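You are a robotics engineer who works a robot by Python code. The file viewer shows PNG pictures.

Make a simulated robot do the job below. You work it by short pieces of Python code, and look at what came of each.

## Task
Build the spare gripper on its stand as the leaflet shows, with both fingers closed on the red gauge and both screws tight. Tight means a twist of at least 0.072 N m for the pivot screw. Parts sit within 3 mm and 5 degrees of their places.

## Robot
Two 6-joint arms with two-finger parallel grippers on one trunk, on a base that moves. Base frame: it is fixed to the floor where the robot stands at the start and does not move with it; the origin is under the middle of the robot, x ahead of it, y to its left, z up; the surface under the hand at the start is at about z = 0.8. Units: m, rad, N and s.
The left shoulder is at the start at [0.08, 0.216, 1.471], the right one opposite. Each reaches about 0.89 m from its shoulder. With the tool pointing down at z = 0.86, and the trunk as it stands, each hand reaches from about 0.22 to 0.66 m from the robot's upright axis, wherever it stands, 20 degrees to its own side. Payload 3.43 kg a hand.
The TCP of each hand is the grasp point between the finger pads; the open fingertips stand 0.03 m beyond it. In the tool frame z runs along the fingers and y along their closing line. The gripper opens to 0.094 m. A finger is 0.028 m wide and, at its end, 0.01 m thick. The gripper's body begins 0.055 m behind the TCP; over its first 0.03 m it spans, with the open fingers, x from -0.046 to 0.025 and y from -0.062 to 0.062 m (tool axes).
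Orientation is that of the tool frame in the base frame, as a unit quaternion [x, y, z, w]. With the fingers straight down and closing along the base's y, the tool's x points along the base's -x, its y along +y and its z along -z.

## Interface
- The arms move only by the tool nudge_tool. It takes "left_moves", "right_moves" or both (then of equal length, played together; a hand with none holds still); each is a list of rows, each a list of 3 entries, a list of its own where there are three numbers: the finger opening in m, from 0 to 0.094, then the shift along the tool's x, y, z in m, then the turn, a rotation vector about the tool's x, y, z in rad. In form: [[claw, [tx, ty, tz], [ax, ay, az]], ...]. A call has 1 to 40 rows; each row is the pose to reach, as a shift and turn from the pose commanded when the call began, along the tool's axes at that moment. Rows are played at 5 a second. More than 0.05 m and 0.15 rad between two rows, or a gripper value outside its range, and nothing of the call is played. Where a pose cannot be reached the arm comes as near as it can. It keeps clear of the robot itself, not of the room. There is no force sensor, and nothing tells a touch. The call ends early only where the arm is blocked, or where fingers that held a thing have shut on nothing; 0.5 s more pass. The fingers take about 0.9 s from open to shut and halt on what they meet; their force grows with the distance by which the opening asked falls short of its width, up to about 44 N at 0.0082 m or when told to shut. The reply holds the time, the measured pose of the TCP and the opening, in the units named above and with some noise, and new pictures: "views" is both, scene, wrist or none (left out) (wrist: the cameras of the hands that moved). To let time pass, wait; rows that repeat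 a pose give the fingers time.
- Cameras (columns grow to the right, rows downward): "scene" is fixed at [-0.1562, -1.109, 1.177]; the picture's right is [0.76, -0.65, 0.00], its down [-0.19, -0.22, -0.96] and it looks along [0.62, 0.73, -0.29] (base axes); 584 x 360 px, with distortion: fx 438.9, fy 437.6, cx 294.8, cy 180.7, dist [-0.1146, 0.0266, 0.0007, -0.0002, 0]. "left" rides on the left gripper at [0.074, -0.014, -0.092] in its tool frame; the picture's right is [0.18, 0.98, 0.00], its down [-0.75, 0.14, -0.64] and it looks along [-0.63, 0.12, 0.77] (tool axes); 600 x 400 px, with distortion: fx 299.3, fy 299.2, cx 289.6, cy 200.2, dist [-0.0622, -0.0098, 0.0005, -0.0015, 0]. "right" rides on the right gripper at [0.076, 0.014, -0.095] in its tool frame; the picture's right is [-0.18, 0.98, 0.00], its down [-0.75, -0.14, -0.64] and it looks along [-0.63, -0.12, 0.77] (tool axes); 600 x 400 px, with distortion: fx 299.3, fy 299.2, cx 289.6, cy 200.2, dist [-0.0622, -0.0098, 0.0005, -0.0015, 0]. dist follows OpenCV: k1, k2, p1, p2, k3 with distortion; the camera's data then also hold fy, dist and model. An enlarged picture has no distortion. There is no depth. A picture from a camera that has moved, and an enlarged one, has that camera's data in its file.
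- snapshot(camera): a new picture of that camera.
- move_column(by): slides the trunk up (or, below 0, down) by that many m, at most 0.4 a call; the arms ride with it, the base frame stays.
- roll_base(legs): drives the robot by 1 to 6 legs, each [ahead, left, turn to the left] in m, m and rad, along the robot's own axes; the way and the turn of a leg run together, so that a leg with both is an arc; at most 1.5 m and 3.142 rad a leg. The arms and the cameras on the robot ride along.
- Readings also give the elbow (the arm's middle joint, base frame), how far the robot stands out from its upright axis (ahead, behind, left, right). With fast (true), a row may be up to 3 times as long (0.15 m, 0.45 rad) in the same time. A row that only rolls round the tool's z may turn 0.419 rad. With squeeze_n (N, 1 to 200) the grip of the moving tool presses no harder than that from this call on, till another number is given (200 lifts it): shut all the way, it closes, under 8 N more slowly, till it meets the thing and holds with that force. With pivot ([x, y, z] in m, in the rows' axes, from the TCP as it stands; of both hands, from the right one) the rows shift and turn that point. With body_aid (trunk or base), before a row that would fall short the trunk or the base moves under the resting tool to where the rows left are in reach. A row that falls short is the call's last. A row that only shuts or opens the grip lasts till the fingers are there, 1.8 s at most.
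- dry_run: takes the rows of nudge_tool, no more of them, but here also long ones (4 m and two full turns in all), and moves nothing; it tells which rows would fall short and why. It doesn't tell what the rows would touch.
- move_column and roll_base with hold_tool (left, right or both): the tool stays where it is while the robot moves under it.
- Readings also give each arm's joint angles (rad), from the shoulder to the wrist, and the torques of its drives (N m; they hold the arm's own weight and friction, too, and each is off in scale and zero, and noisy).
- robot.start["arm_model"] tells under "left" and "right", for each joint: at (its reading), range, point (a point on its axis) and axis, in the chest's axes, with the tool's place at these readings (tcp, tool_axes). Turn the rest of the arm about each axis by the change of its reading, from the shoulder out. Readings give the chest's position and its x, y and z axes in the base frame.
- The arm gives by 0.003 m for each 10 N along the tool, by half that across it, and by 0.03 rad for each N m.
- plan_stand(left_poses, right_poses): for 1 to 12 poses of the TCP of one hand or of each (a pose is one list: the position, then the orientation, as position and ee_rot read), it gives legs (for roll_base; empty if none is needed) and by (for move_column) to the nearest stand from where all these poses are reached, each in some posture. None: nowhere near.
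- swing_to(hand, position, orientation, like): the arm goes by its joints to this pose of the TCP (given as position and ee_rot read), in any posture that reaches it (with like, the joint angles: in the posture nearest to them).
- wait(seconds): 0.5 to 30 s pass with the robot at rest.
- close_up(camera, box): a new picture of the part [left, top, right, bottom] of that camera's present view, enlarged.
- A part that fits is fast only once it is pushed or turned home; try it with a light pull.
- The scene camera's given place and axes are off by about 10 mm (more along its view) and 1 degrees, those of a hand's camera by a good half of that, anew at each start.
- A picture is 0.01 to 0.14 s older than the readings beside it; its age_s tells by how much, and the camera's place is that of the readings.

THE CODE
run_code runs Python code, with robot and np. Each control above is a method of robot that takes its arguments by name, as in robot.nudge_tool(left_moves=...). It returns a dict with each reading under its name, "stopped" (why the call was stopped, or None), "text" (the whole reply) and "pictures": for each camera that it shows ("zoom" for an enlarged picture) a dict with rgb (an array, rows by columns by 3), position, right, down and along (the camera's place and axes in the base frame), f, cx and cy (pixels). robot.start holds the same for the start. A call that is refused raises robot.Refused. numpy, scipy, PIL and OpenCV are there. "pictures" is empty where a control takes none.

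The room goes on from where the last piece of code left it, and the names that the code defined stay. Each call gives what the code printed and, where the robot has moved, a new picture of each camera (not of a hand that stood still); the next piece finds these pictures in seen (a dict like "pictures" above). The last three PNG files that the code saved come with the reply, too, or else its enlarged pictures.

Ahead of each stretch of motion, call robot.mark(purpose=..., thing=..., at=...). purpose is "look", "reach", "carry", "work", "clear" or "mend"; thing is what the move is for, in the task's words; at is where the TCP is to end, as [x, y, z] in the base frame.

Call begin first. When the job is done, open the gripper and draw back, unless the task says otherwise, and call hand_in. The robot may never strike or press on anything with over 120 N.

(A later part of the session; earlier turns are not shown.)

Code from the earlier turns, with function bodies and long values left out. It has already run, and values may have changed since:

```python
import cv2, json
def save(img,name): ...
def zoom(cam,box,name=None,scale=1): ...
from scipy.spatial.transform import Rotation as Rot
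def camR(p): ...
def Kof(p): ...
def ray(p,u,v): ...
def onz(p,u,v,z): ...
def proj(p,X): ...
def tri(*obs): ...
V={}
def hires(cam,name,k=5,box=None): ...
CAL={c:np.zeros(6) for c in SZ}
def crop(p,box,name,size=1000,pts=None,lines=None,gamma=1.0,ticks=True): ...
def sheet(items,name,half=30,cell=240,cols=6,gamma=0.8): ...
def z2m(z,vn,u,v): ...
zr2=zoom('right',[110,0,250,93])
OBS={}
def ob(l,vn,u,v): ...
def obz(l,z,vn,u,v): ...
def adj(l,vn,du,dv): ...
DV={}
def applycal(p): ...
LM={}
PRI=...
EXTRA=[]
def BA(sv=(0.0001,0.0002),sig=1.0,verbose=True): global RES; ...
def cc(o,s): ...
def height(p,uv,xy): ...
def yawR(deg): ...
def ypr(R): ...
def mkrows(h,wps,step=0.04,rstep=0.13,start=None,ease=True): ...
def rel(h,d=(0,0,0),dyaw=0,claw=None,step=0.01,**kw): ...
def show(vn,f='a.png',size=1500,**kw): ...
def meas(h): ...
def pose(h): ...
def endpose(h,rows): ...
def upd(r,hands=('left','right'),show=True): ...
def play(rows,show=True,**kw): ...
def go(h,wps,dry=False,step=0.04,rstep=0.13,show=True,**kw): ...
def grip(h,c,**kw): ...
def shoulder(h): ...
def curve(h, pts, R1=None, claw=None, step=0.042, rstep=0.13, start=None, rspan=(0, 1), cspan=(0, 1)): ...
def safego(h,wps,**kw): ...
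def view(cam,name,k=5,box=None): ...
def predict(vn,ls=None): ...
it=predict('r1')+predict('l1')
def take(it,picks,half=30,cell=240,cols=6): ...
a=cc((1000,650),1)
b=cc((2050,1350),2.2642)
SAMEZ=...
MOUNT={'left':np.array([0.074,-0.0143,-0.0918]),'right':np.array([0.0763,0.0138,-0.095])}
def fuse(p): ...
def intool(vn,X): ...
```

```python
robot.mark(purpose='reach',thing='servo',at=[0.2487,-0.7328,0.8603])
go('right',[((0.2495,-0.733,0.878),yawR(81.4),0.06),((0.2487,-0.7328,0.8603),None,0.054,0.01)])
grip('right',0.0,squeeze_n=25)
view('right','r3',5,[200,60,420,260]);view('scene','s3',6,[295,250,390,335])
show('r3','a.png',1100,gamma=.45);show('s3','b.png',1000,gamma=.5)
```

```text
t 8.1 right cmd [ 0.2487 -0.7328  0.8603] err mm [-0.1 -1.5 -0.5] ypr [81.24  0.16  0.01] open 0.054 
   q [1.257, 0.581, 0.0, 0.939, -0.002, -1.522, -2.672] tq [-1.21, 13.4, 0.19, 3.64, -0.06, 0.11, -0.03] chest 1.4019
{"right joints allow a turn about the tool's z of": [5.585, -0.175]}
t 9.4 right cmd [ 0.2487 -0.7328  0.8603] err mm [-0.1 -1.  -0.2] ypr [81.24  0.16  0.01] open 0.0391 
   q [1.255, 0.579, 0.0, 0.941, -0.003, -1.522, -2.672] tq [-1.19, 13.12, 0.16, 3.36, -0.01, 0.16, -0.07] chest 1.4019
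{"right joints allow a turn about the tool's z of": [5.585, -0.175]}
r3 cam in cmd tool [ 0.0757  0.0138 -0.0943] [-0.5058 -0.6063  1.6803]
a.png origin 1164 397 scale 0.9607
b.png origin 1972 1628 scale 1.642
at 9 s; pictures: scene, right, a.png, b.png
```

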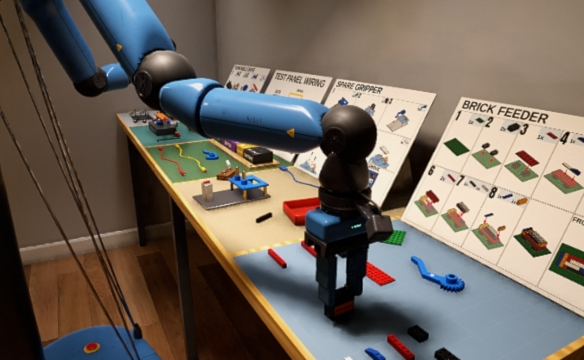

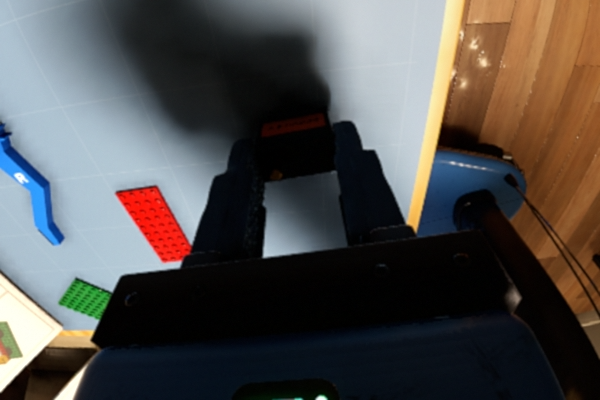

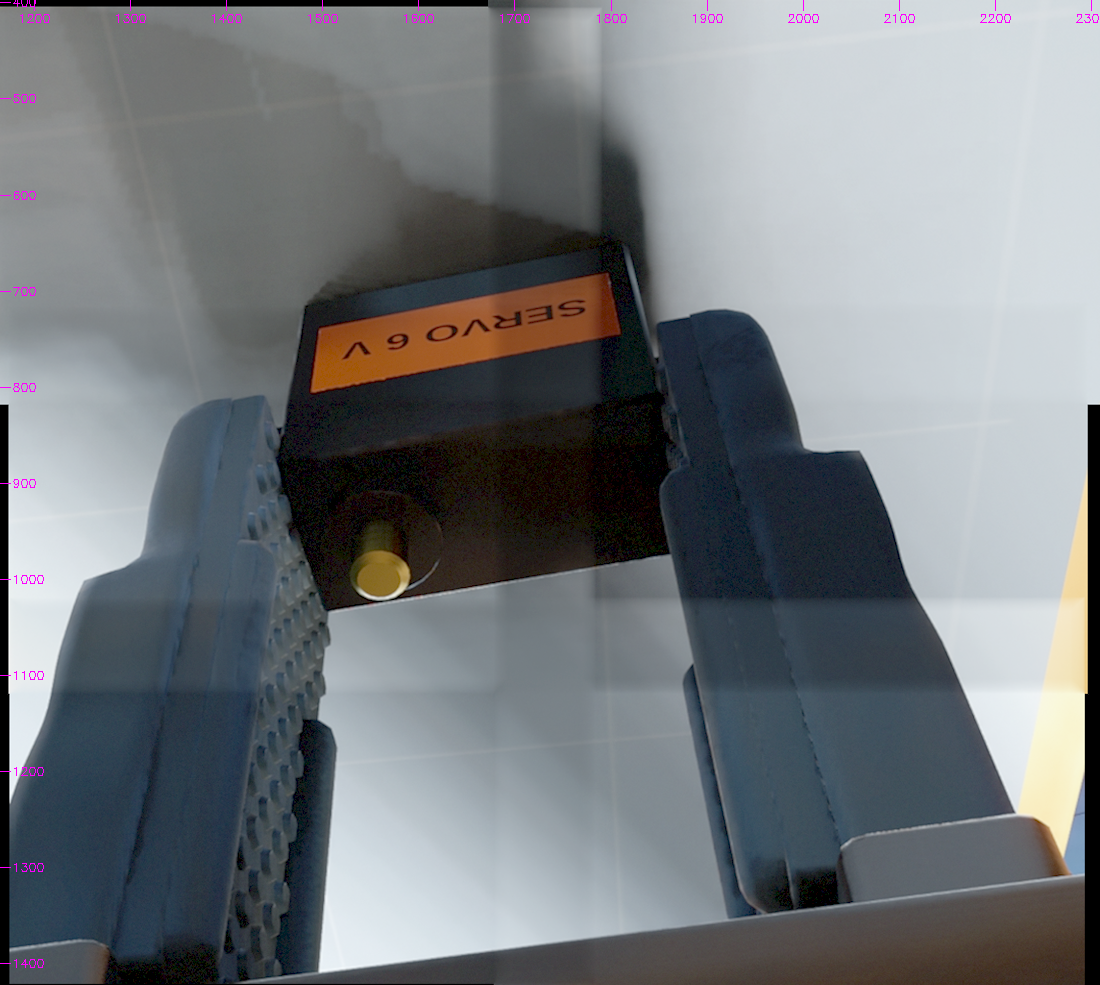

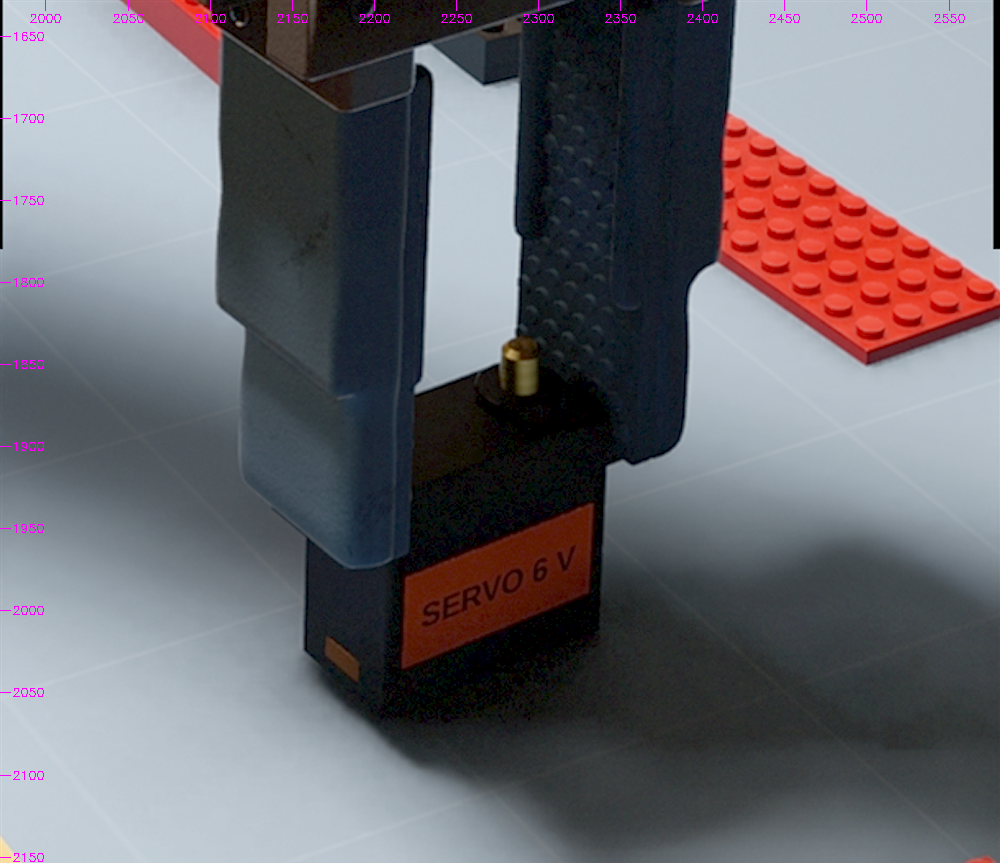

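```python
def sgo(h,w,**kw):
    r=robot.dry_run(**{h+'_moves':mkrows(h,w,0.04,.148)})
    if 'every row is in reach' not in r['text']: raise RuntimeError(r['text'])
    return go(h,w,rstep=.148,**kw)
_view=view
def view(cam,name,k=5,box=None):
    p=_view(cam,name,k,box);fuse(p);return p
fuse(V['r3'])
robot.mark(purpose='carry',thing='servo',at=[0.4542,-0.2415,0.872])
sgo('right',curve('right',[(0.2487,-0.7328,0.915),(0.405,-0.53,0.927),(0.447,-0.283,0.922),(0.4542,-0.2415,0.907)],yawR(-9.65),rspan=(.12,.9)))
view('right','r4');view('scene','s4',6,[190,140,290,215])
show('r4','a.png',1500,gamma=.7);show('s4','b.png',1400,gamma=.6);crop(V['r4'],[1250,250,2250,1100],'c.png',1500,gamma=.5)
```

```text
t 13.3 right cmd [ 0.4542 -0.2415  0.907 ] err mm [-0.7 -0.4 -0.2] ypr [-9.64  0.12 -0.1 ] open 0.0391 
   q [0.068, 0.072, 0.0, 1.838, -0.003, -1.909, 0.099] tq [-0.69, 8.16, 0.24, 3.27, 0.06, 0.22, -0.09] chest 1.4019
{"right joints allow a turn about the tool's z of": [2.793, -2.967]}
r4 cam in cmd tool [ 0.0767  0.015  -0.0952] [-0.5024 -0.6095  1.6748]
a.png origin 0 0 scale 0.4466
b.png origin 1343 963 scale 2.3102
c.png origin 1250 250 scale 1.5
at 13 s; pictures: scene, right, a.png, b.png, c.png
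```

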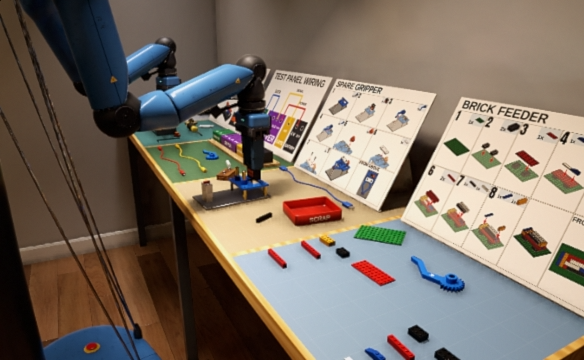

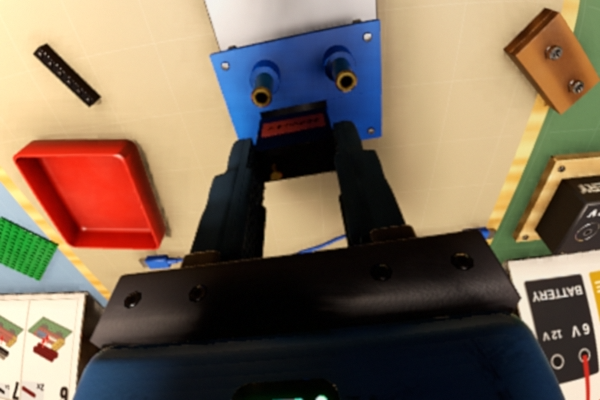

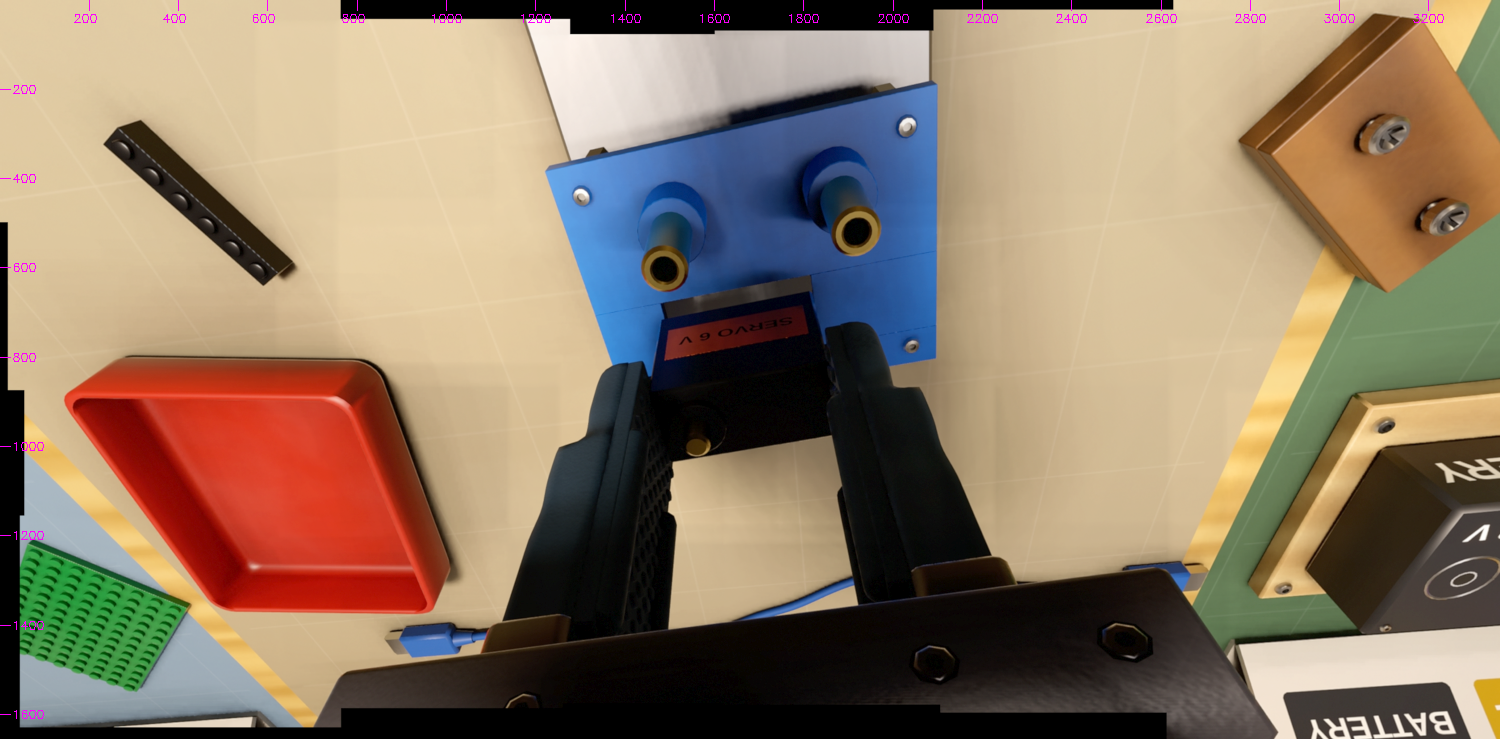

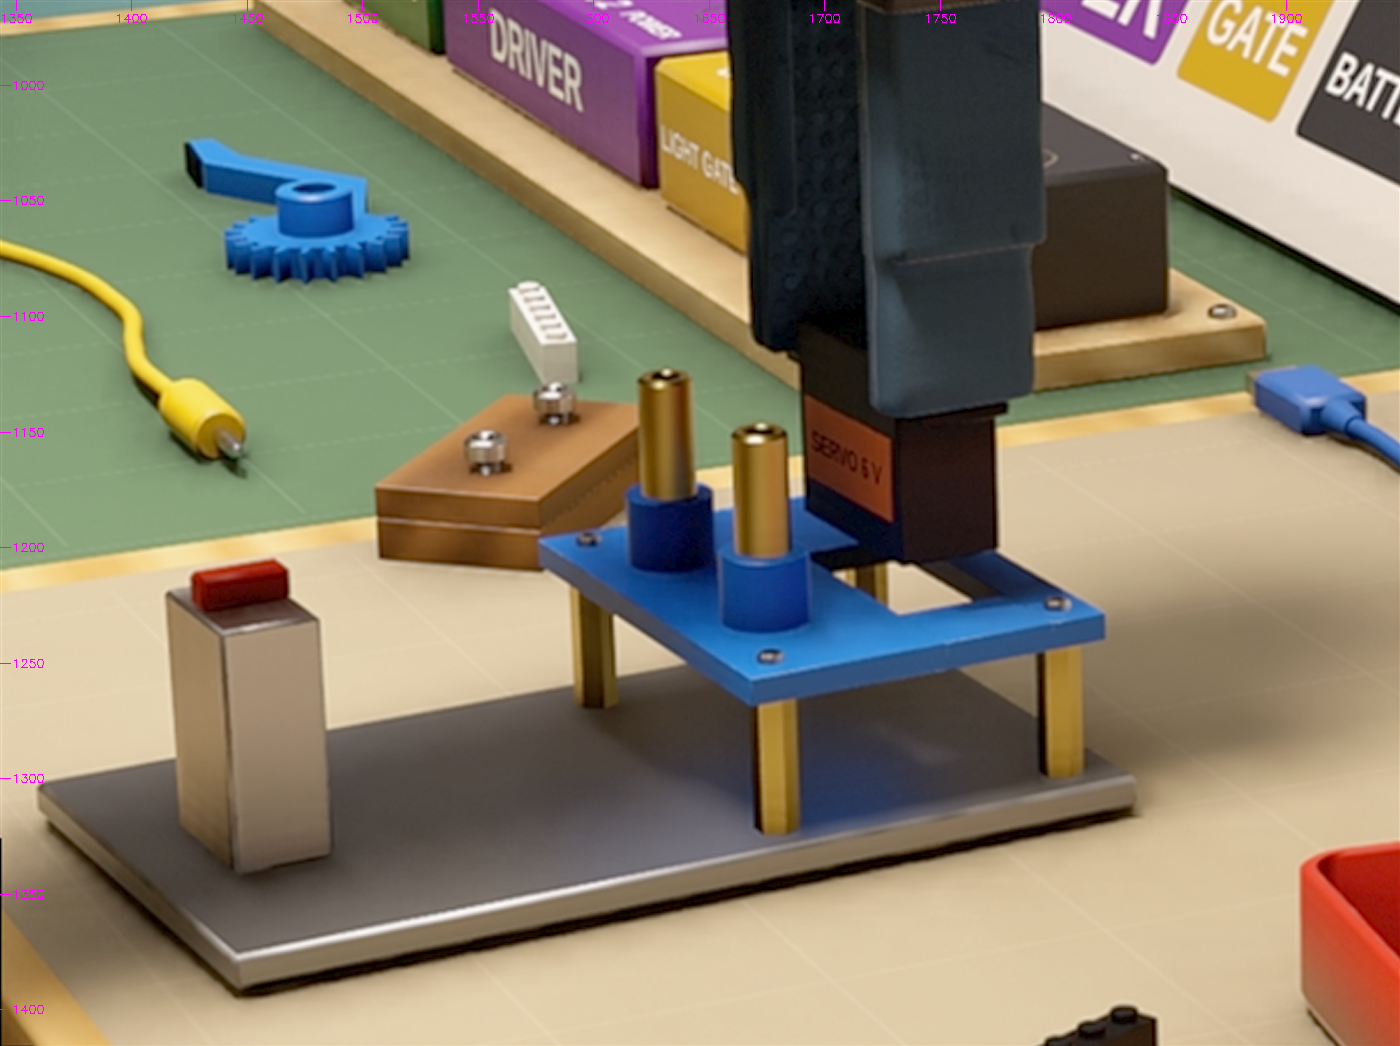

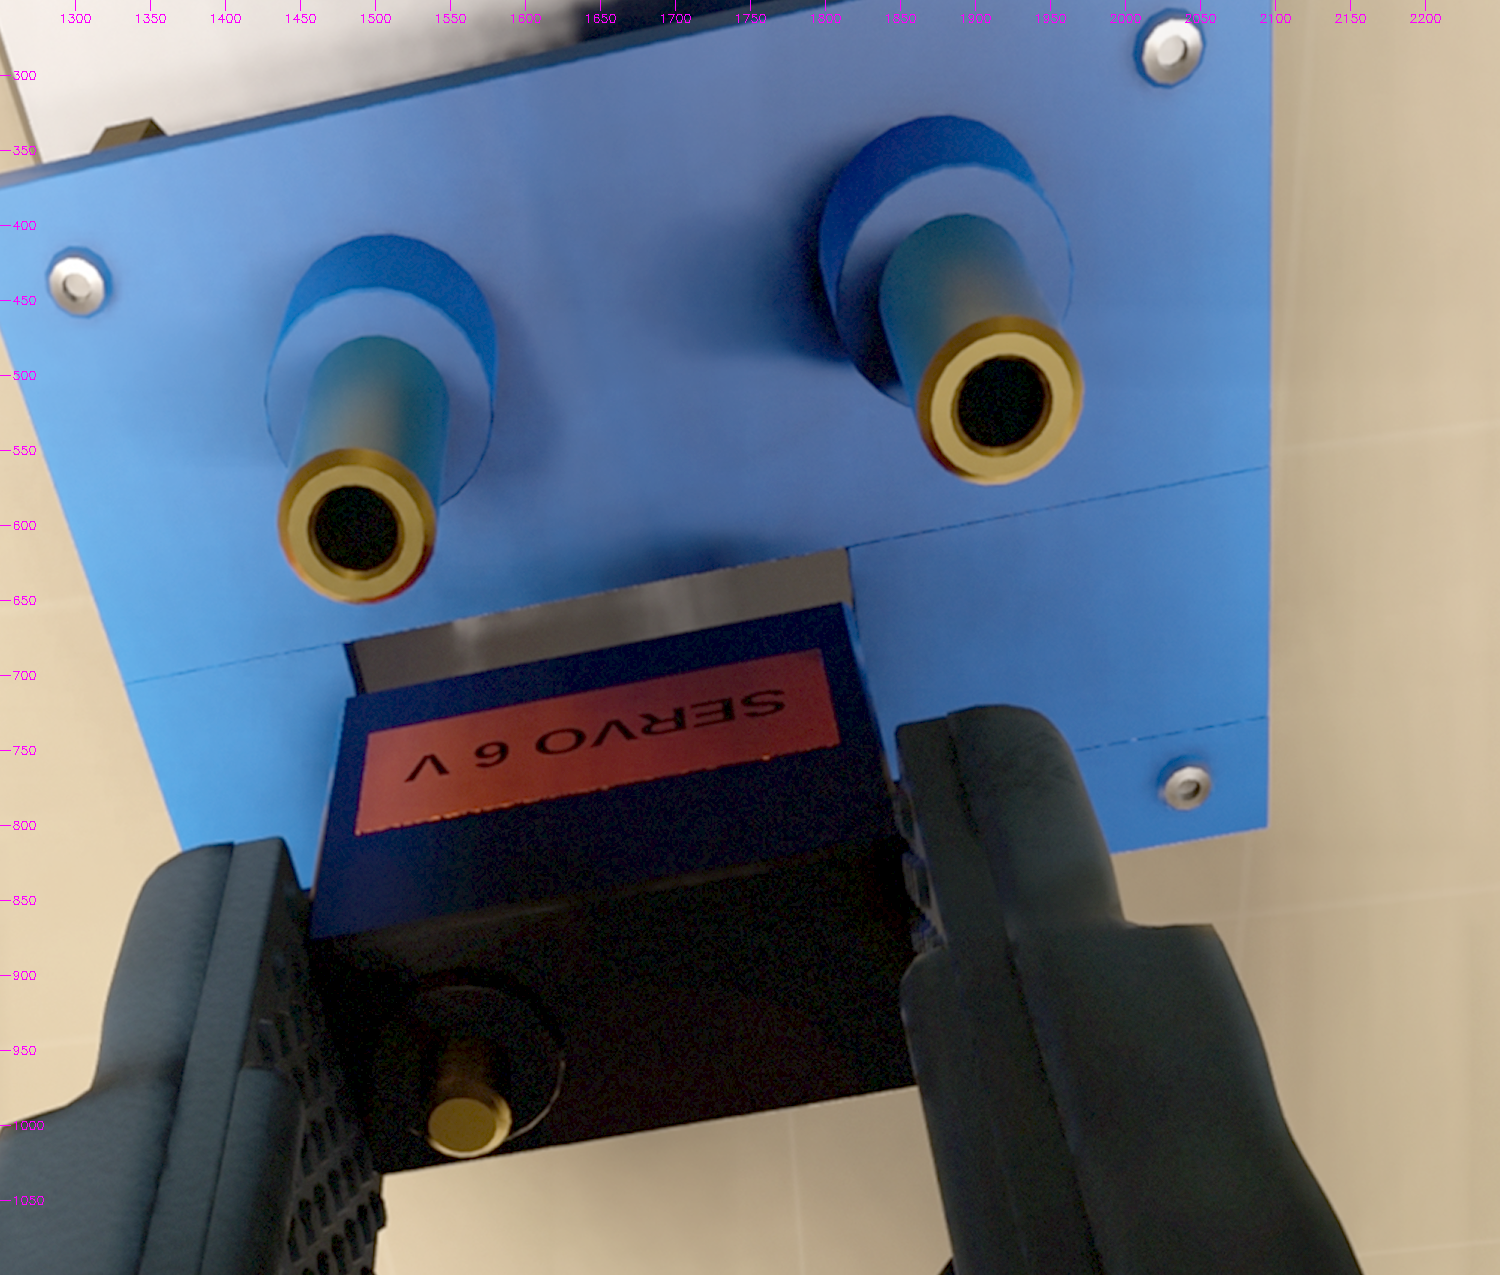

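```python
a=cc((1250,250),1.5);b=cc((1343,963),2.3102);s=cc((1340,1090),2.8846)
for l,p in dict(pl_fl=(1267,827),sl_nr=(342,643),sl_nl=(847,547),postR=(356,530),postL=(1001,403)).items():ob(l,'r4',*a(*p))
obz('sl_nl',zr2,'r0',683,100)
ob('postR','s0',*s(957,171));ob('postL','s0',*s(839,101.5));ob('pl_nl','s0',*s(682,305));ob('pl_nr','s0',*s(947,486))
for l,p,q in [('h_br',(346,698),(905,563)),('h_bl',(843,602),(806,507)),('h_l4',(368,732),(892,522)),('h_l3',(821,649),(807,474)),('h_l1',(356,835),(891,437)),('h_l2',(839,744),(803,394))]:
    ob(l,'r4',*a(*p));ob(l,'s0',*b(*q))
it=predict('r4',['scrF','scrN','pscr1'])+[('pl_nr','r4',547/.4466,171/.4466),('pl_nl','r4',937/.4466,84/.4466),('blk2','r4',1388/.4466,292/.4466),('blk2','r1',978/.4466,217/.4466),('blk2','r0',994/.4762,176/.4762),('blk3','r4',1256/.4466,149/.4466),('blk3','r1',859/.4466,60/.4466),('blk3','s0',*s(683,259)),('pscr4','r4',1285/.4466,588/.4466),('pscr4','r1',950/.4466,514/.4466),('pscr4','r0',981/.4762,464/.4762),('pscr4','s0',*b(1221,309)),('sl_nl','r1',429/.4466,85/.4466),('gp3','r4',187/.4466,606/.4466),('gp3','s0',2280+105/2,1450+194/2)]
it+=[('Lft1','l0',544/.4762,318/.4762),('Lft2','l0',949/.4762,494/.4762),('Lft3','l0',991/.4762,398/.4762),('Lg1','l0',397/.4762,648/.4762),('Lg2','l0',590/.4762,669/.4762),('Lg3','l0',1010/.4762,715/.4762)]
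sheet(it,'a.png',gamma=.6)
```

```text
at 13 s; pictures: a.png
```

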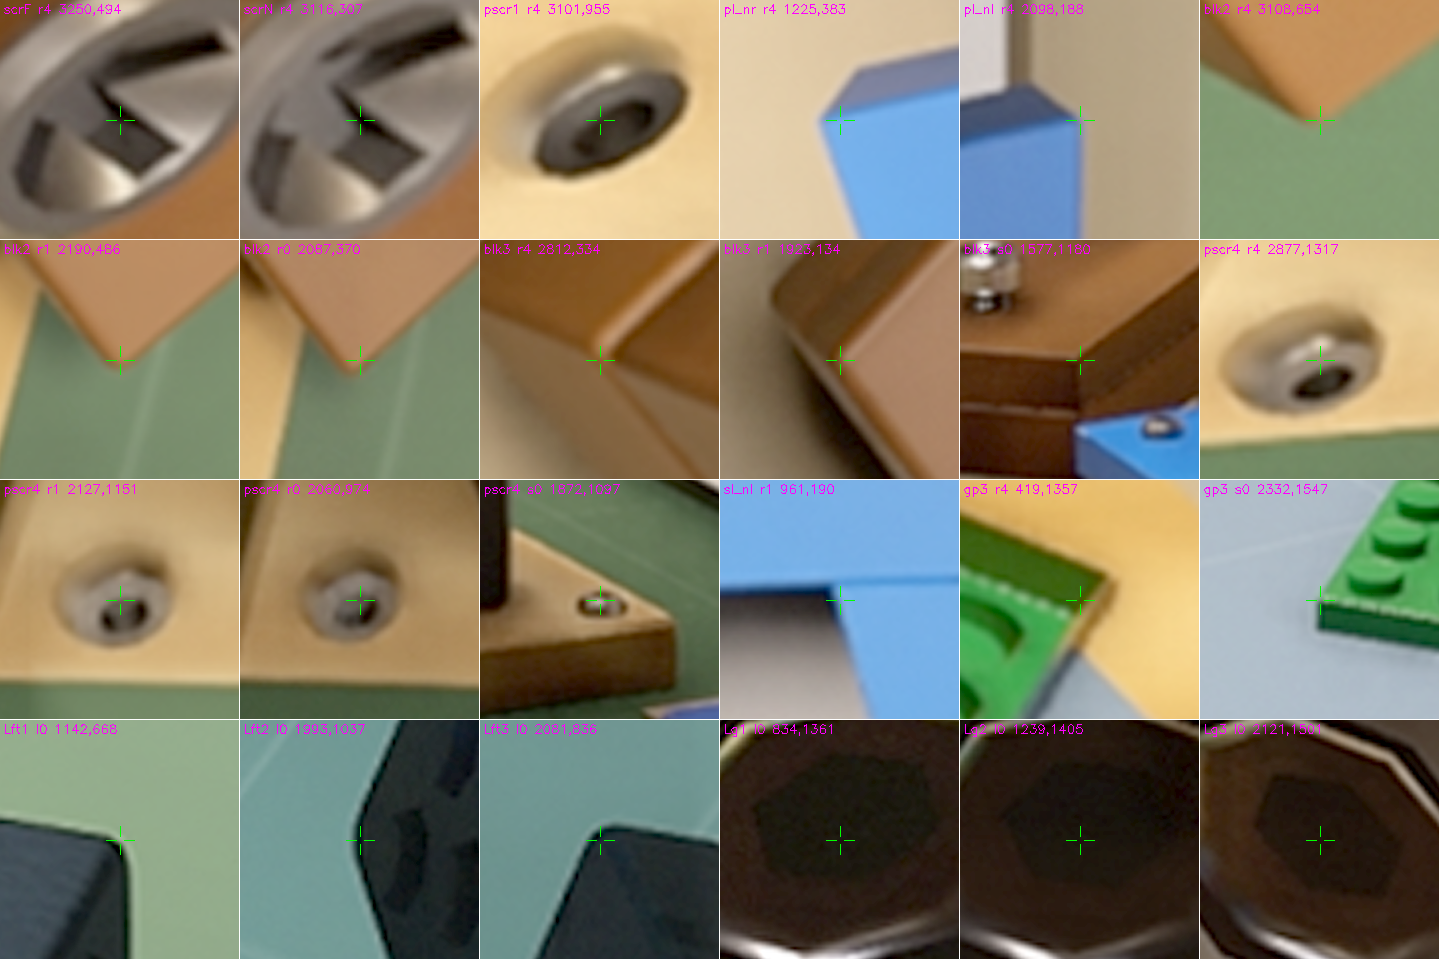

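```python
take(it,[(612,120),(820,122),(1080,118),(1315,127),(117,370),(355,376),(598,354),(837,358),(1080,359),(1316,375),(120,609),(356,606),(601,602),(832,583),(1077,615),(1319,600)])
MROT={'left':Rot.from_rotvec([-0.5803,-0.4813,1.3252]),'right':Rot.from_rotvec([-0.5052,-0.6082,1.6765])}
def toolcam(h,c=None,f=1496.5,cx=None):
    c=CAL[h] if c is None else c;R0=MROT[h].as_matrix();R=R0@Rot.from_rotvec(c[3:]).as_matrix()
    return dict(position=MOUNT[h]+R0@c[:3],right=R[:,0],down=R[:,1],along=R[:,2],f=V['l0']['f'],cx=V['l0']['cx'],cy=V['l0']['cy'])
def proj(p,X):
    c=(np.atleast_2d(np.array(X,float))-p['position'])@camR(p);return c[:,:2]/c[:,2:]*p['f']+[p['cx'],p['cy']]
LG=np.array([(0.014,-0.0477,0.03),(-0.014,0.0477,0.03),(0.014,0.0477,0.03),(0.0249,-0.0392,-0.0639),(0.0249,-0.0214,-0.0639),(0.0249,0.0214,-0.0639)])
LGuv=np.array([(1143,667),(1991,1037),(2080,832.5),(835,1355),(1241,1401),(2122.5,1500)])
EXTRA[1:]=[lambda c,X:((proj(toolcam('left',c['left']),LG)-LGuv)/np.array([4,4,4,8,8,8])[:,None]).ravel()]
for h in('left','right'):PRI[h]=np.array([.005,.005,.012,.01,.01,.01])
SAMEZ[0]+=['sl_nl','pl_nl','pl_nr'];SAMEZ+=[['postL','postR'],['blk1','blk2','blk3']];SAMEZ[2]+=['pscr4']
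for g in SAMEZ:
    if 'gp1' in g:g.append('gp3')
BA(sv=(0.0006,0.001));print({k:(v*1000).round(2) for k,v in DV.items()});print(proj(toolcam('left'),LG)-LGuv)
def standframe():
    global SO,SR,SYAW
    d=LM['pl_fl']-LM['pl_fr']+LM['pl_nl']-LM['pl_nr'];SYAW=np.degrees(np.arctan2(-d[0],d[1]));SR=Rot.from_euler('z',SYAW,degrees=True)
    SO=(LM['postL']+LM['postR'])/2;SO[2]=LM['pl_fl'][2];print('stand',SO,SYAW)
def toS(X): return SR.inv().apply(np.array(X)-SO)*1000
def frS(*q): return SO+SR.apply(np.array(q if len(q)>1 else q[0],float)/1000)
standframe()
for l in LM:
    if l[:2] in('pl','sl','po','h_'):print(l,toS(LM[l]).round(2))
print(LM['matc2'],LM['Lhub'],V['r4']['tcp'],toS(V['r4']['tcp']))
```

```text
median px 0.3127250189821956 n 174 worst [('gp3', 's0', np.float64(84.8)), ('blk3', 'r4', np.float64(34.5)), ('blk3', 'r1', np.float64(3.2)), ('gp1', 's0', np.float64(2.7)), ('ft2', 's0', np.float64(2.5)), ('h_br', 's0', np.float64(1.9))]
scene [ -8.15  -5.2    6.32 -17.3   11.36   1.67] sd [1.23 1.19 1.84 1.04 1.1  1.43]
left [  0.7    4.79 -17.02  -7.22  12.32   0.4 ] sd [0.26 0.36 0.41 2.76 1.66 1.38]
right [ -2.1    1.09 -10.57 -14.29  -6.68   9.45] sd [0.78 0.7  0.8  1.8  1.4  0.99]
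{'l0': array([ 0.24, -0.05,  0.09,  0.24, -0.29, -0.01]), 'l1': array([-0.26,  0.15, -0.29, -0.24,  0.47, -0.09]), 'r0': array([ 0.37, -0.18,  0.41,  0.18,  1.22, -0.64]), 'r1': array([-0.16,  0.35, -0.43, -0.01, -0.78,  0.06]), 'r2': array([-0.  , -0.18,  0.14, -0.08, -0.17,  0.34]), 'r4': array([-0.24,  0.03, -0.15, -0.23, -0.34,  0.33]), 's0': array([-0., -0.,  0., -0.,  0.,  0.])}
[[ 0.8117 -0.7883]
 [-2.5715  4.0014]
 [ 0.9713 -1.7287]
 [-0.6113 -1.2046]
 [ 2.5824 -0.7499]
 [-0.9595 -0.0774]]
stand [ 0.4241 -0.227   0.8385] -9.635797180085584
pl_fr [ 53.18 -48.12  -0.01]
pl_fl [53.23 43.86  0.  ]
sl_fl [42.71 11.4  -0.01]
sl_fr [ 42.6  -29.59  -0.  ]
sl_nr [ 21.8 -29.5  -0. ]
pow [187.58 392.02   7.53]
sl_nl [21.77 11.43  0.01]
postR [ -0.01 -19.95  35.16]
postL [ 0.01 19.95 35.18]
pl_nl [-15.76  43.92   0.02]
pl_nr [-15.71 -47.99  -0.02]
h_br [ 22.52 -28.68   8.88]
h_bl [22.18 10.24  9.12]
h_l4 [ 22.13 -26.28  16.31]
h_l3 [22.18  7.97 16.31]
h_l1 [ 22.29 -26.08  31.83]
h_l2 [22.06  7.93 31.59]
[0.4559 0.4639 0.8   ] [0.5613 0.1441 0.8179] [ 0.4538 -0.2412  0.907 ] [31.6028 -9.0323 68.4163]
at 13 s; pictures: none, as the robot has not moved
```

```python
del OBS['gp3'],OBS['blk3']['r4'],LM['gp3']
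go('right',[((0.4542,-0.2415,0.8995),None,None,0.004)])
view('right','r5',5,[200,20,420,200]);view('scene','s5',6,[190,150,287,210])
crop(V['r5'],[1250,250,2250,1100],'a.png',1500,gamma=.5);crop(V['s5'],[1620,1100,1840,1280],'b.png',1100,gamma=.5)
```

```text
t 14.1 right cmd [ 0.4542 -0.2415  0.8995] err mm [-0.4  0.3  2.1] ypr [-9.64  0.12 -0.1 ] open 0.0391 
   q [0.066, 0.068, 0.0, 1.822, -0.003, -1.89, 0.099] tq [-1.01, 7.63, 0.05, 3.07, -0.02, 0.2, -0.06] chest 1.4019
{"right joints allow a turn about the tool's z of": [2.793, -2.967]}
r5 cam in cmd tool [ 0.0783  0.014  -0.0965] [-0.5024 -0.6093  1.6738]
a.png origin 1250 250 scale 1.5
b.png origin 1620 1100 scale 5.0
at 14 s; pictures: scene, right, a.png, b.png
```

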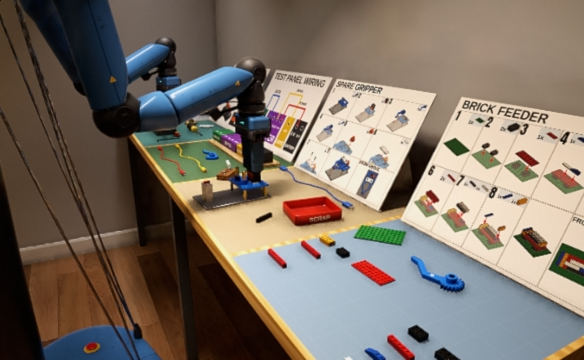

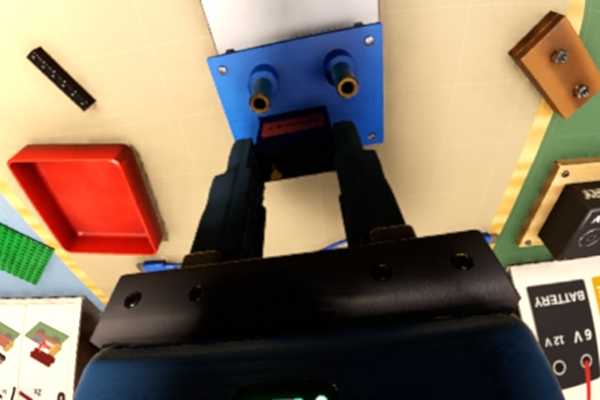

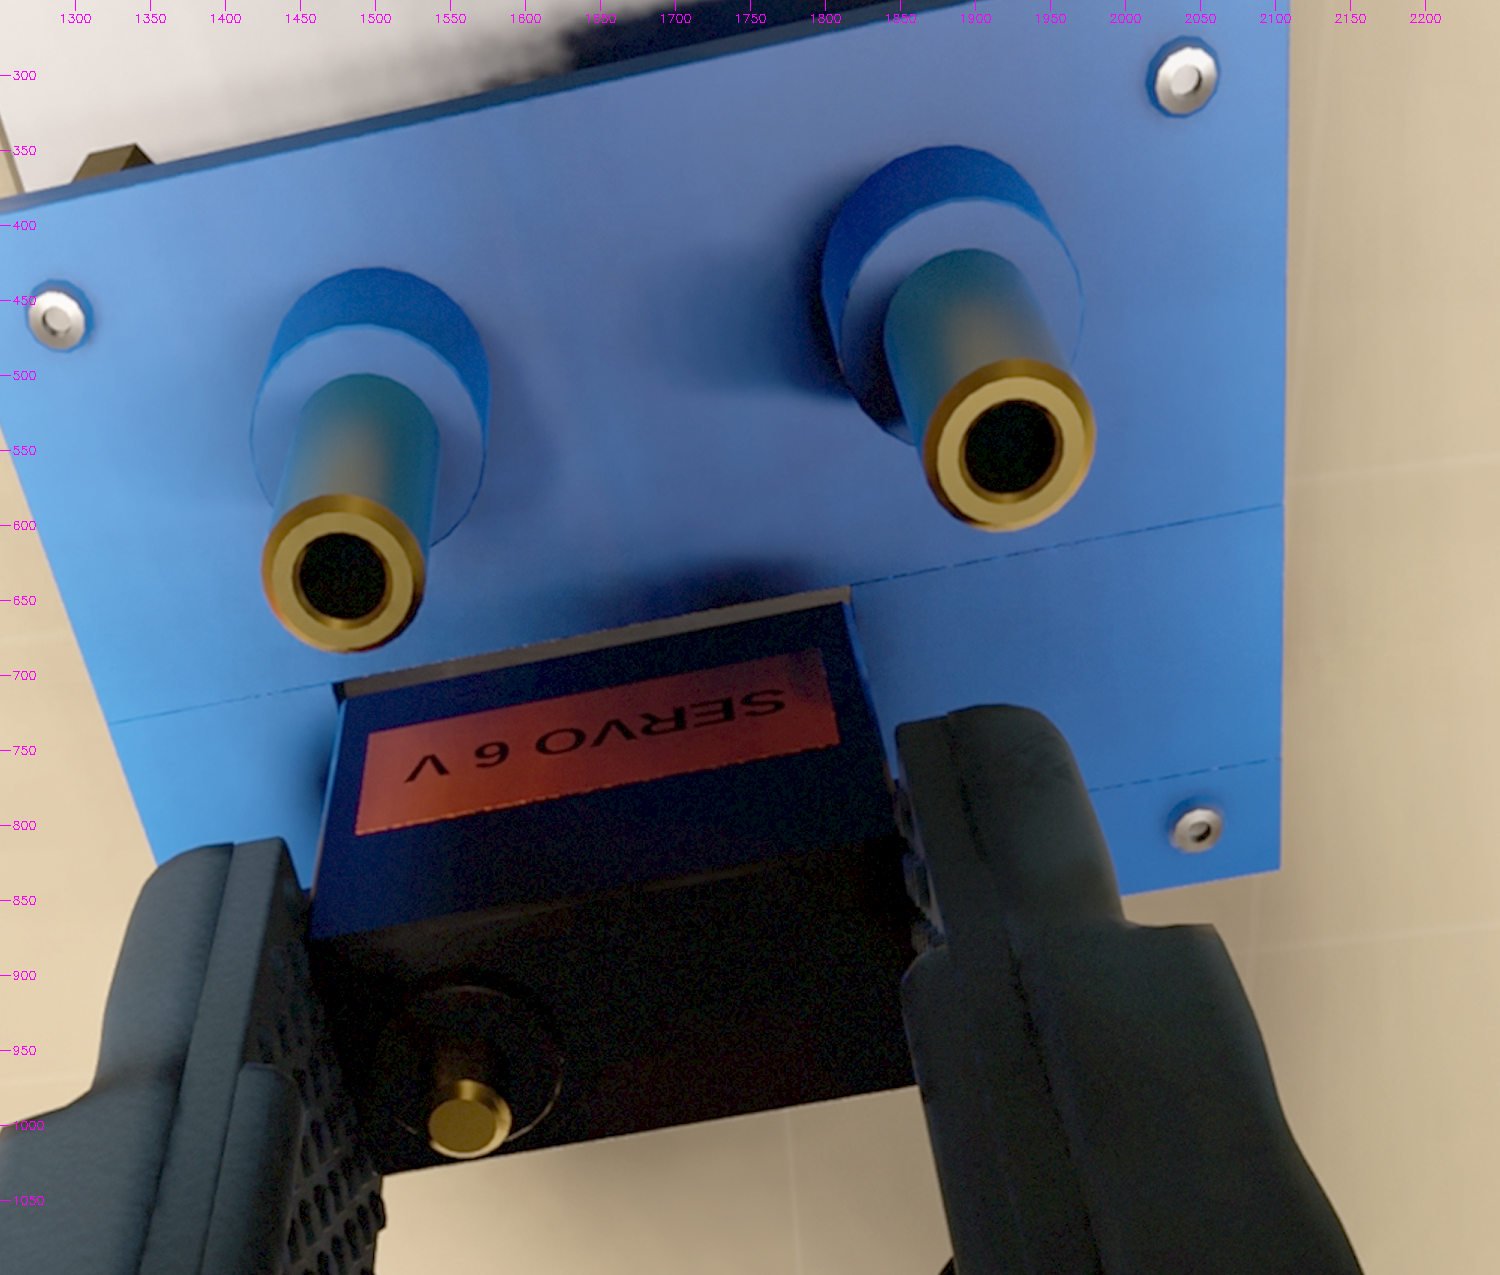

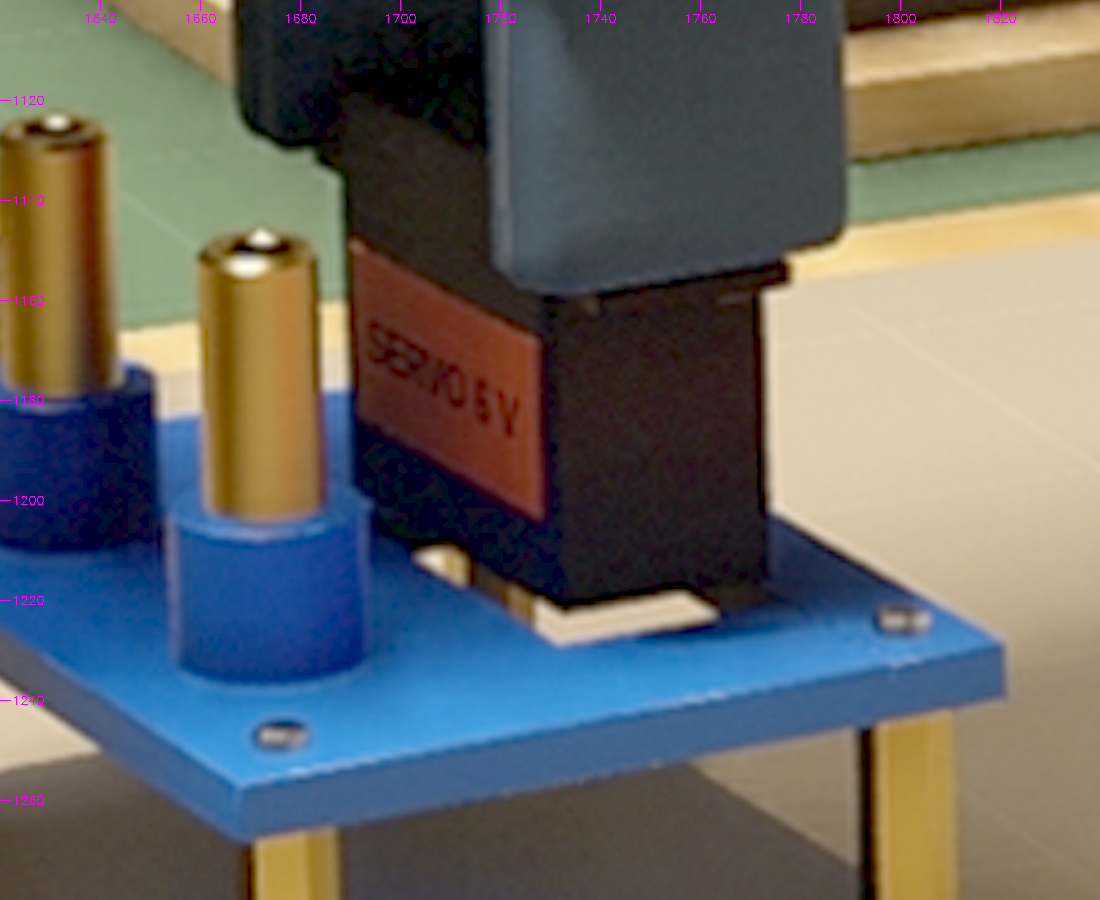

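```python
from scipy.ndimage import map_coordinates,gaussian_filter1d
def circ(c,r,a0=0,a1=360,n=48,R=None):
    t=np.radians(np.linspace(a0,a1,n));d=np.c_[r*np.cos(t),r*np.sin(t),0*t]
    return np.array(c,float)+(R.apply(d) if R is not None else d)
def seg(a,b,n=20,m=0.04): return np.array(a,float)+np.linspace(m,1-m,n)[:,None]*(np.array(b,float)-np.array(a,float))
def edges(p,uv,rng,gamma=.6,thr=1.5):
    t=np.gradient(uv,axis=0);t/=np.linalg.norm(t,axis=1)[:,None]+1e-12;n=np.c_[-t[:,1],t[:,0]]
    s=np.arange(-rng-2,rng+2.01,.5);pr=0
    for k in(-2,-1,0,1,2):
        q=(uv[:,None]+n[:,None]*s[None,:,None]+k*.8*t[:,None]).astype(np.float32)
        pr=pr+cv2.remap(p['rgb'],q[...,0],q[...,1],cv2.INTER_LINEAR).astype(float)/5
    pr=255*(pr/255)**gamma;g=np.linalg.norm(gaussian_filter1d(pr,1.6,axis=1,order=1),axis=2)*2
    pk=np.zeros_like(g);pk[:,3:-3]=np.where((g[:,3:-3]>=g[:,2:-4])&(g[:,3:-3]>=g[:,4:-2]),g[:,3:-3],0)
    j=np.argmax(np.sqrt(pk)*np.exp(-.5*(s/rng)**2),axis=1).clip(1,len(s)-2);i=np.arange(len(uv))
    a,b,c=g[i,j-1],g[i,j],g[i,j+1];d=s[j]+.5*np.clip(.5*(a-c)/(a-2*b+c-1e-9),-1,1)
    return uv+n*d[:,None],n,(pk[i,j]>thr)*1.
def efit(fn,x0,sd,rngs=(10,6,4,3,2,2),gamma=.6,thr=2.5):
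    # fn(x) -> list of (view, Nx3 world points)
    x0=np.array(x0,float);x=x0.copy();sd=np.array(sd,float)
    for rng in rngs:
        E=[edges(p,proj(p,X),rng if p['cam']!='scene' else max(1.5,rng/2.5),gamma,thr) for p,X in fn(x)]
        r=lambda y:np.concatenate([((proj(p,X)-e[0])*e[1]).sum(1) for (p,X),e in zip(fn(y),E)]);ok=np.concatenate([e[2] for e in E])
        J=np.array([(r(x+np.eye(len(x))[k]*sd[k]*1e-3)-r(x))/1e-3 for k in range(len(x))]).T;r0=r(x);z0=(x-x0)/sd;dz=np.zeros(len(x))
        for it in range(8):
            rr=r0+J@dz;w=ok/(1+(rr/max(.6,rng/(1+it)))**2)**2
            H=(J*w[:,None]).T@J+np.eye(len(x));dz=dz-np.linalg.solve(H,(J*w[:,None]).T@rr+z0+dz)
        x=x+dz*sd
    rr=r(x);good=(abs(rr)<1.2)*ok
    print('efit',x.round(3),'sd',(np.sqrt(np.diag(np.linalg.inv(H)))*sd).round(3),'inl %d/%d rms %.2f'%(good.sum(),len(rr),np.sqrt((rr**2*good).sum()/max(1,good.sum()))))
    return x
def W(X): return SO+SR.apply(np.array(X,float)/1000)
for v in(20,-20):
    efit(lambda x:[(V['r4'],W(circ((x[0],x[1],35.17),x[2]))),(V['r4'],W(circ((x[0],x[1],35.17),x[3])))],[0,v,4.2,3.0],[1,1,1,1],(4,3,2,2))
    efit(lambda x:[(V['r4'],W(circ((0,v*.9975,x[0]),x[1],100,260))),(V['r4'],W(circ((0,v*.9975,x[0]),x[2],110,250))),(V['r4'],W(circ((0,v*.9975,0),x[1],110,250)))],[12.5,8,5],[1,1,1],(5,3,2,2))
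```

```text
efit [ 0.193 19.949  4.217  3.02 ] sd [0.014 0.014 0.014 0.013] inl 95/96 rms 0.19
efit [13.353  7.686  4.839] sd [0.093 0.017 0.025] inl 129/144 rms 0.45
efit [  0.161 -20.023   4.208   3.021] sd [0.015 0.015 0.015 0.014] inl 95/96 rms 0.19
efit [12.613  7.725  4.656] sd [0.106 0.018 0.037] inl 112/144 rms 0.47
at 14 s; pictures: none, as the robot has not moved
```

```python
ob('postL','r4',*proj(V['r4'],W((0.193,19.949,35.17)))[0]);ob('postR','r4',*proj(V['r4'],W((0.161,-20.023,35.17)))[0])
BA(sv=(0.0006,0.001));standframe()
SM={l:toS(LM[l]) for l in LM if l[:2] in('pl','sl','h_') or l[:4]=='post'};print(SM)
def smodel(posts='LR',slot=True):
    E=[seg(SM[a],SM[b],40) for a,b in[('pl_nr','pl_nl'),('pl_nl','pl_fl'),('pl_fl','pl_fr'),('pl_fr','pl_nr')]]
    if slot:E.append(seg(SM['sl_nr'],SM['sl_nl']))
    for k in posts:E+=[circ(SM['post'+k],4.21,n=30),circ(SM['post'+k],3.02,n=30)]
    return [W(e) for e in E]
def moved(p,x):
    R=Rot.from_rotvec(x[3:6]/1000).as_matrix()@camR(p);return dict(p,position=p['position']+SR.apply(x[:3]/1000),right=R[:,0],down=R[:,1],along=R[:,2])
def locate(vn,E=None,rngs=(16,12,8,5,3,2,2),img='a.png',box=None):
    p=V[vn];E=E or smodel();x=efit(lambda x:[(moved(p,x),e) for e in E],np.zeros(6),[1,1,1,1,1,1],rngs)
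    q=moved(p,x);p.update({k:q[k] for k in('position','right','down','along')})
    tc=toolcam(p['cam']);Rt=camR(p)@camR(tc).T;p['Rv']=Rot.from_matrix(Rt);p['tv']=p['position']-Rt@tc['position']
    print(vn,'tcp in stand',toS(p['tv']).round(2),'ypr',(ypr(p['Rv'])-[SYAW,0,0]).round(2),'cmd',toS(p['cmd'][p['cam']][0]).round(2))
    if img:
        uv=np.vstack([proj(p,e) for e in E]);crop(p,box or [*(uv.min(0)-40),*(uv.max(0)+40)],img,1100,lines=E,gamma=.6)
def toT(vn,X): return V[vn]['Rv'].inv().apply(np.array(X)-V[vn]['tv'])
def frT(vn,X): return V[vn]['Rv'].apply(X)+V[vn]['tv']
locate('r4',img=None);locate('r5')
for l in('h_br','h_bl','h_l4','h_l3'):print(l,toS(frT('r5',toT('r4',LM[l]))).round(2),toT('r4',LM[l]))
```

```text
median px 0.30897132803614874 n 171 worst [('gp1', 's0', np.float64(2.7)), ('ft2', 's0', np.float64(2.5)), ('h_br', 's0', np.float64(2.0)), ('sdtip', 's0', np.float64(1.5)), ('pl_nr', 's0', np.float64(1.4)), ('oh2', 's0', np.float64(1.4))]
scene [ -8.07  -5.14   6.45 -17.28  11.29   1.77] sd [1.24 1.19 1.84 1.04 1.1  1.44]
left [  0.7    4.79 -17.02  -7.21  12.36   0.42] sd [0.26 0.36 0.41 2.76 1.66 1.38]
right [ -2.09   1.02 -10.52 -14.47  -6.61   9.5 ] sd [0.78 0.7  0.8  1.8  1.4  0.99]
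stand [ 0.4243 -0.2271  0.8385] -9.634690838637463
{'pl_fr': array([ 53.0471, -48.0742,  -0.0071]), 'pl_fl': array([53.0978, 43.887 ,  0.    ]), 'sl_fl': array([42.5777, 11.4352, -0.0055]), 'sl_fr': array([ 42.4686, -29.5526,  -0.0005]), 'sl_nr': array([ 21.6667, -29.4573,   0.0001]), 'sl_nl': array([21.6348, 11.4689,  0.0066]), 'postR': array([ -0.0143, -19.9713,  35.2292]), 'postL': array([ 0.0143, 19.9713, 35.2404]), 'pl_nl': array([-15.8953,  43.9448,   0.0161]), 'pl_nr': array([-15.8446, -47.9403,  -0.0206]), 'h_br': array([ 22.3721, -28.6395,   8.8837]), 'h_bl': array([22.0317, 10.2743,  9.1365]), 'h_l4': array([ 21.9807, -26.2359,  16.3145]), 'h_l3': array([22.0307,  8.0011, 16.3264]), 'h_l1': array([ 22.1391, -26.0408,  31.8305]), 'h_l2': array([21.9036,  7.9603, 31.5932])}
efit [-0.101  0.104 -0.076 -0.816 -0.706 -0.183] sd [0.071 0.067 0.051 0.397 0.454 0.38 ] inl 266/300 rms 0.35
r4 tcp in stand [31.43 -9.28 68.67] ypr [-0.    0.03 -0.21] cmd [31.93 -9.2  68.52]
efit [ 0.058  0.289 -0.417 -0.171 -1.116 -0.767] sd [0.063 0.062 0.047 0.37  0.423 0.363] inl 272/300 rms 0.32
r5 tcp in stand [31.16 -8.85 62.16] ypr [ 0.04  0.03 -0.17] cmd [31.93 -9.2  61.02]
a.png origin 1173 172 scale 1.127
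h_br [ 22.12 -28.18   2.35] [ 0.0091 -0.0191  0.0599]
h_bl [21.75 10.73  2.63] [0.0094 0.0198 0.0595]
h_l4 [ 21.73 -25.79   9.79] [ 0.0095 -0.0168  0.0524]
h_l3 [21.75  8.45  9.82] [0.0094 0.0175 0.0523]
at 14 s; pictures: a.png
```

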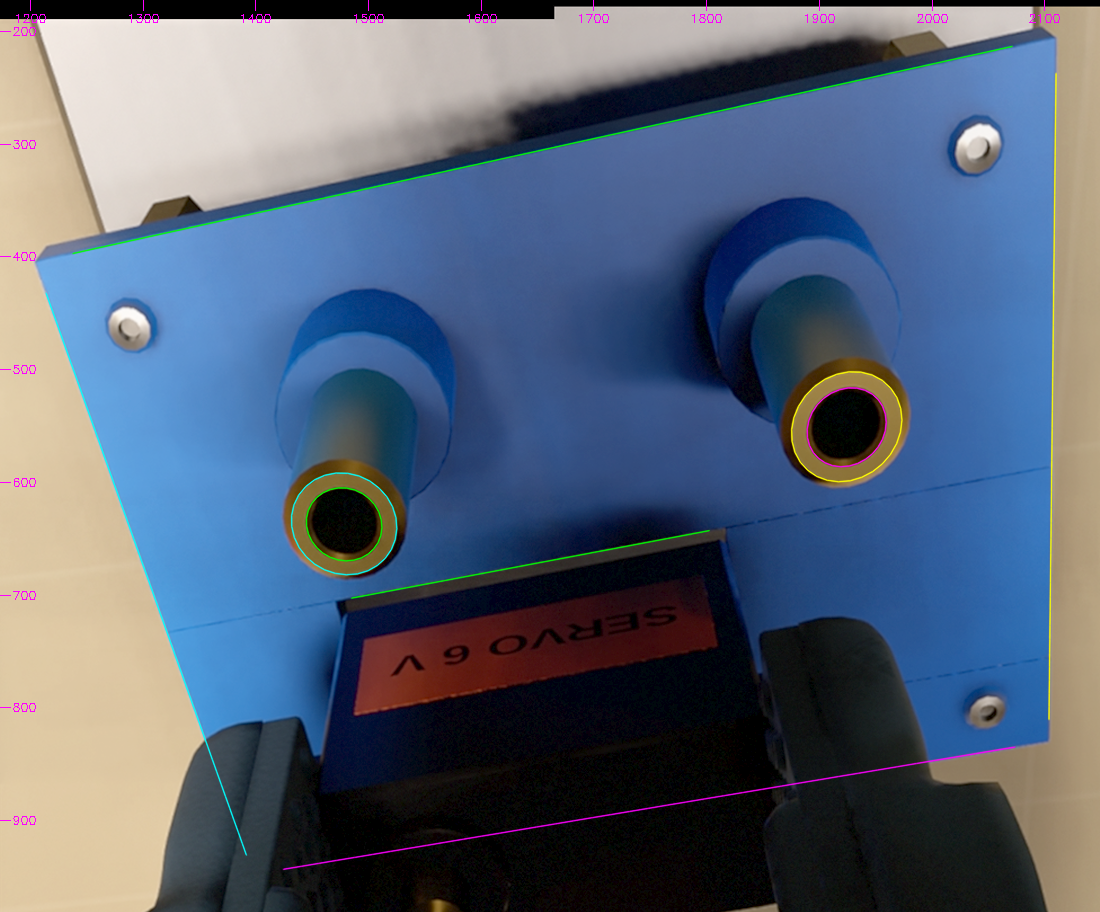

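```python
def srel(h,du,dv,dz,dyaw=0,step=0.003,claw=None,**kw): return rel(h,SR.apply(np.array([du,dv,dz])/1000),dyaw,claw,step,**kw)
p,R=pose('right')
go('right',[(p+SR.apply([.00025,-.0003,-.0015]),),(p+SR.apply([.00025,-.0003,-.006]),None,None,.0025)])
view('right','r6',5,[190,20,430,210]);locate('r6')
```

```text
t 15.0 right cmd [ 0.4544 -0.2418  0.8935] err mm [-0.5  1.2 -0.8] ypr [-9.64  0.12 -0.1 ] open 0.0391 
   q [0.066, 0.065, 0.0, 1.801, -0.003, -1.868, 0.099] tq [-0.59, 8.44, 0.19, 3.41, 0.03, 0.35, -0.15] chest 1.4018
{"right joints allow a turn about the tool's z of": [2.793, -2.967]}
r6 cam in cmd tool [ 0.0774  0.016  -0.0943] [-0.5016 -0.6104  1.6747]
efit [ 0.013 -0.404  0.169 -0.253 -1.106  0.565] sd [0.064 0.059 0.046 0.376 0.444 0.373] inl 256/300 rms 0.31
r6 tcp in stand [31.62 -8.74 54.72] ypr [ 0.05  0.04 -0.22] cmd [32.18 -9.5  55.02]
a.png origin 1155 183 scale 1.0859
at 15 s; pictures: scene, right, a.png
```

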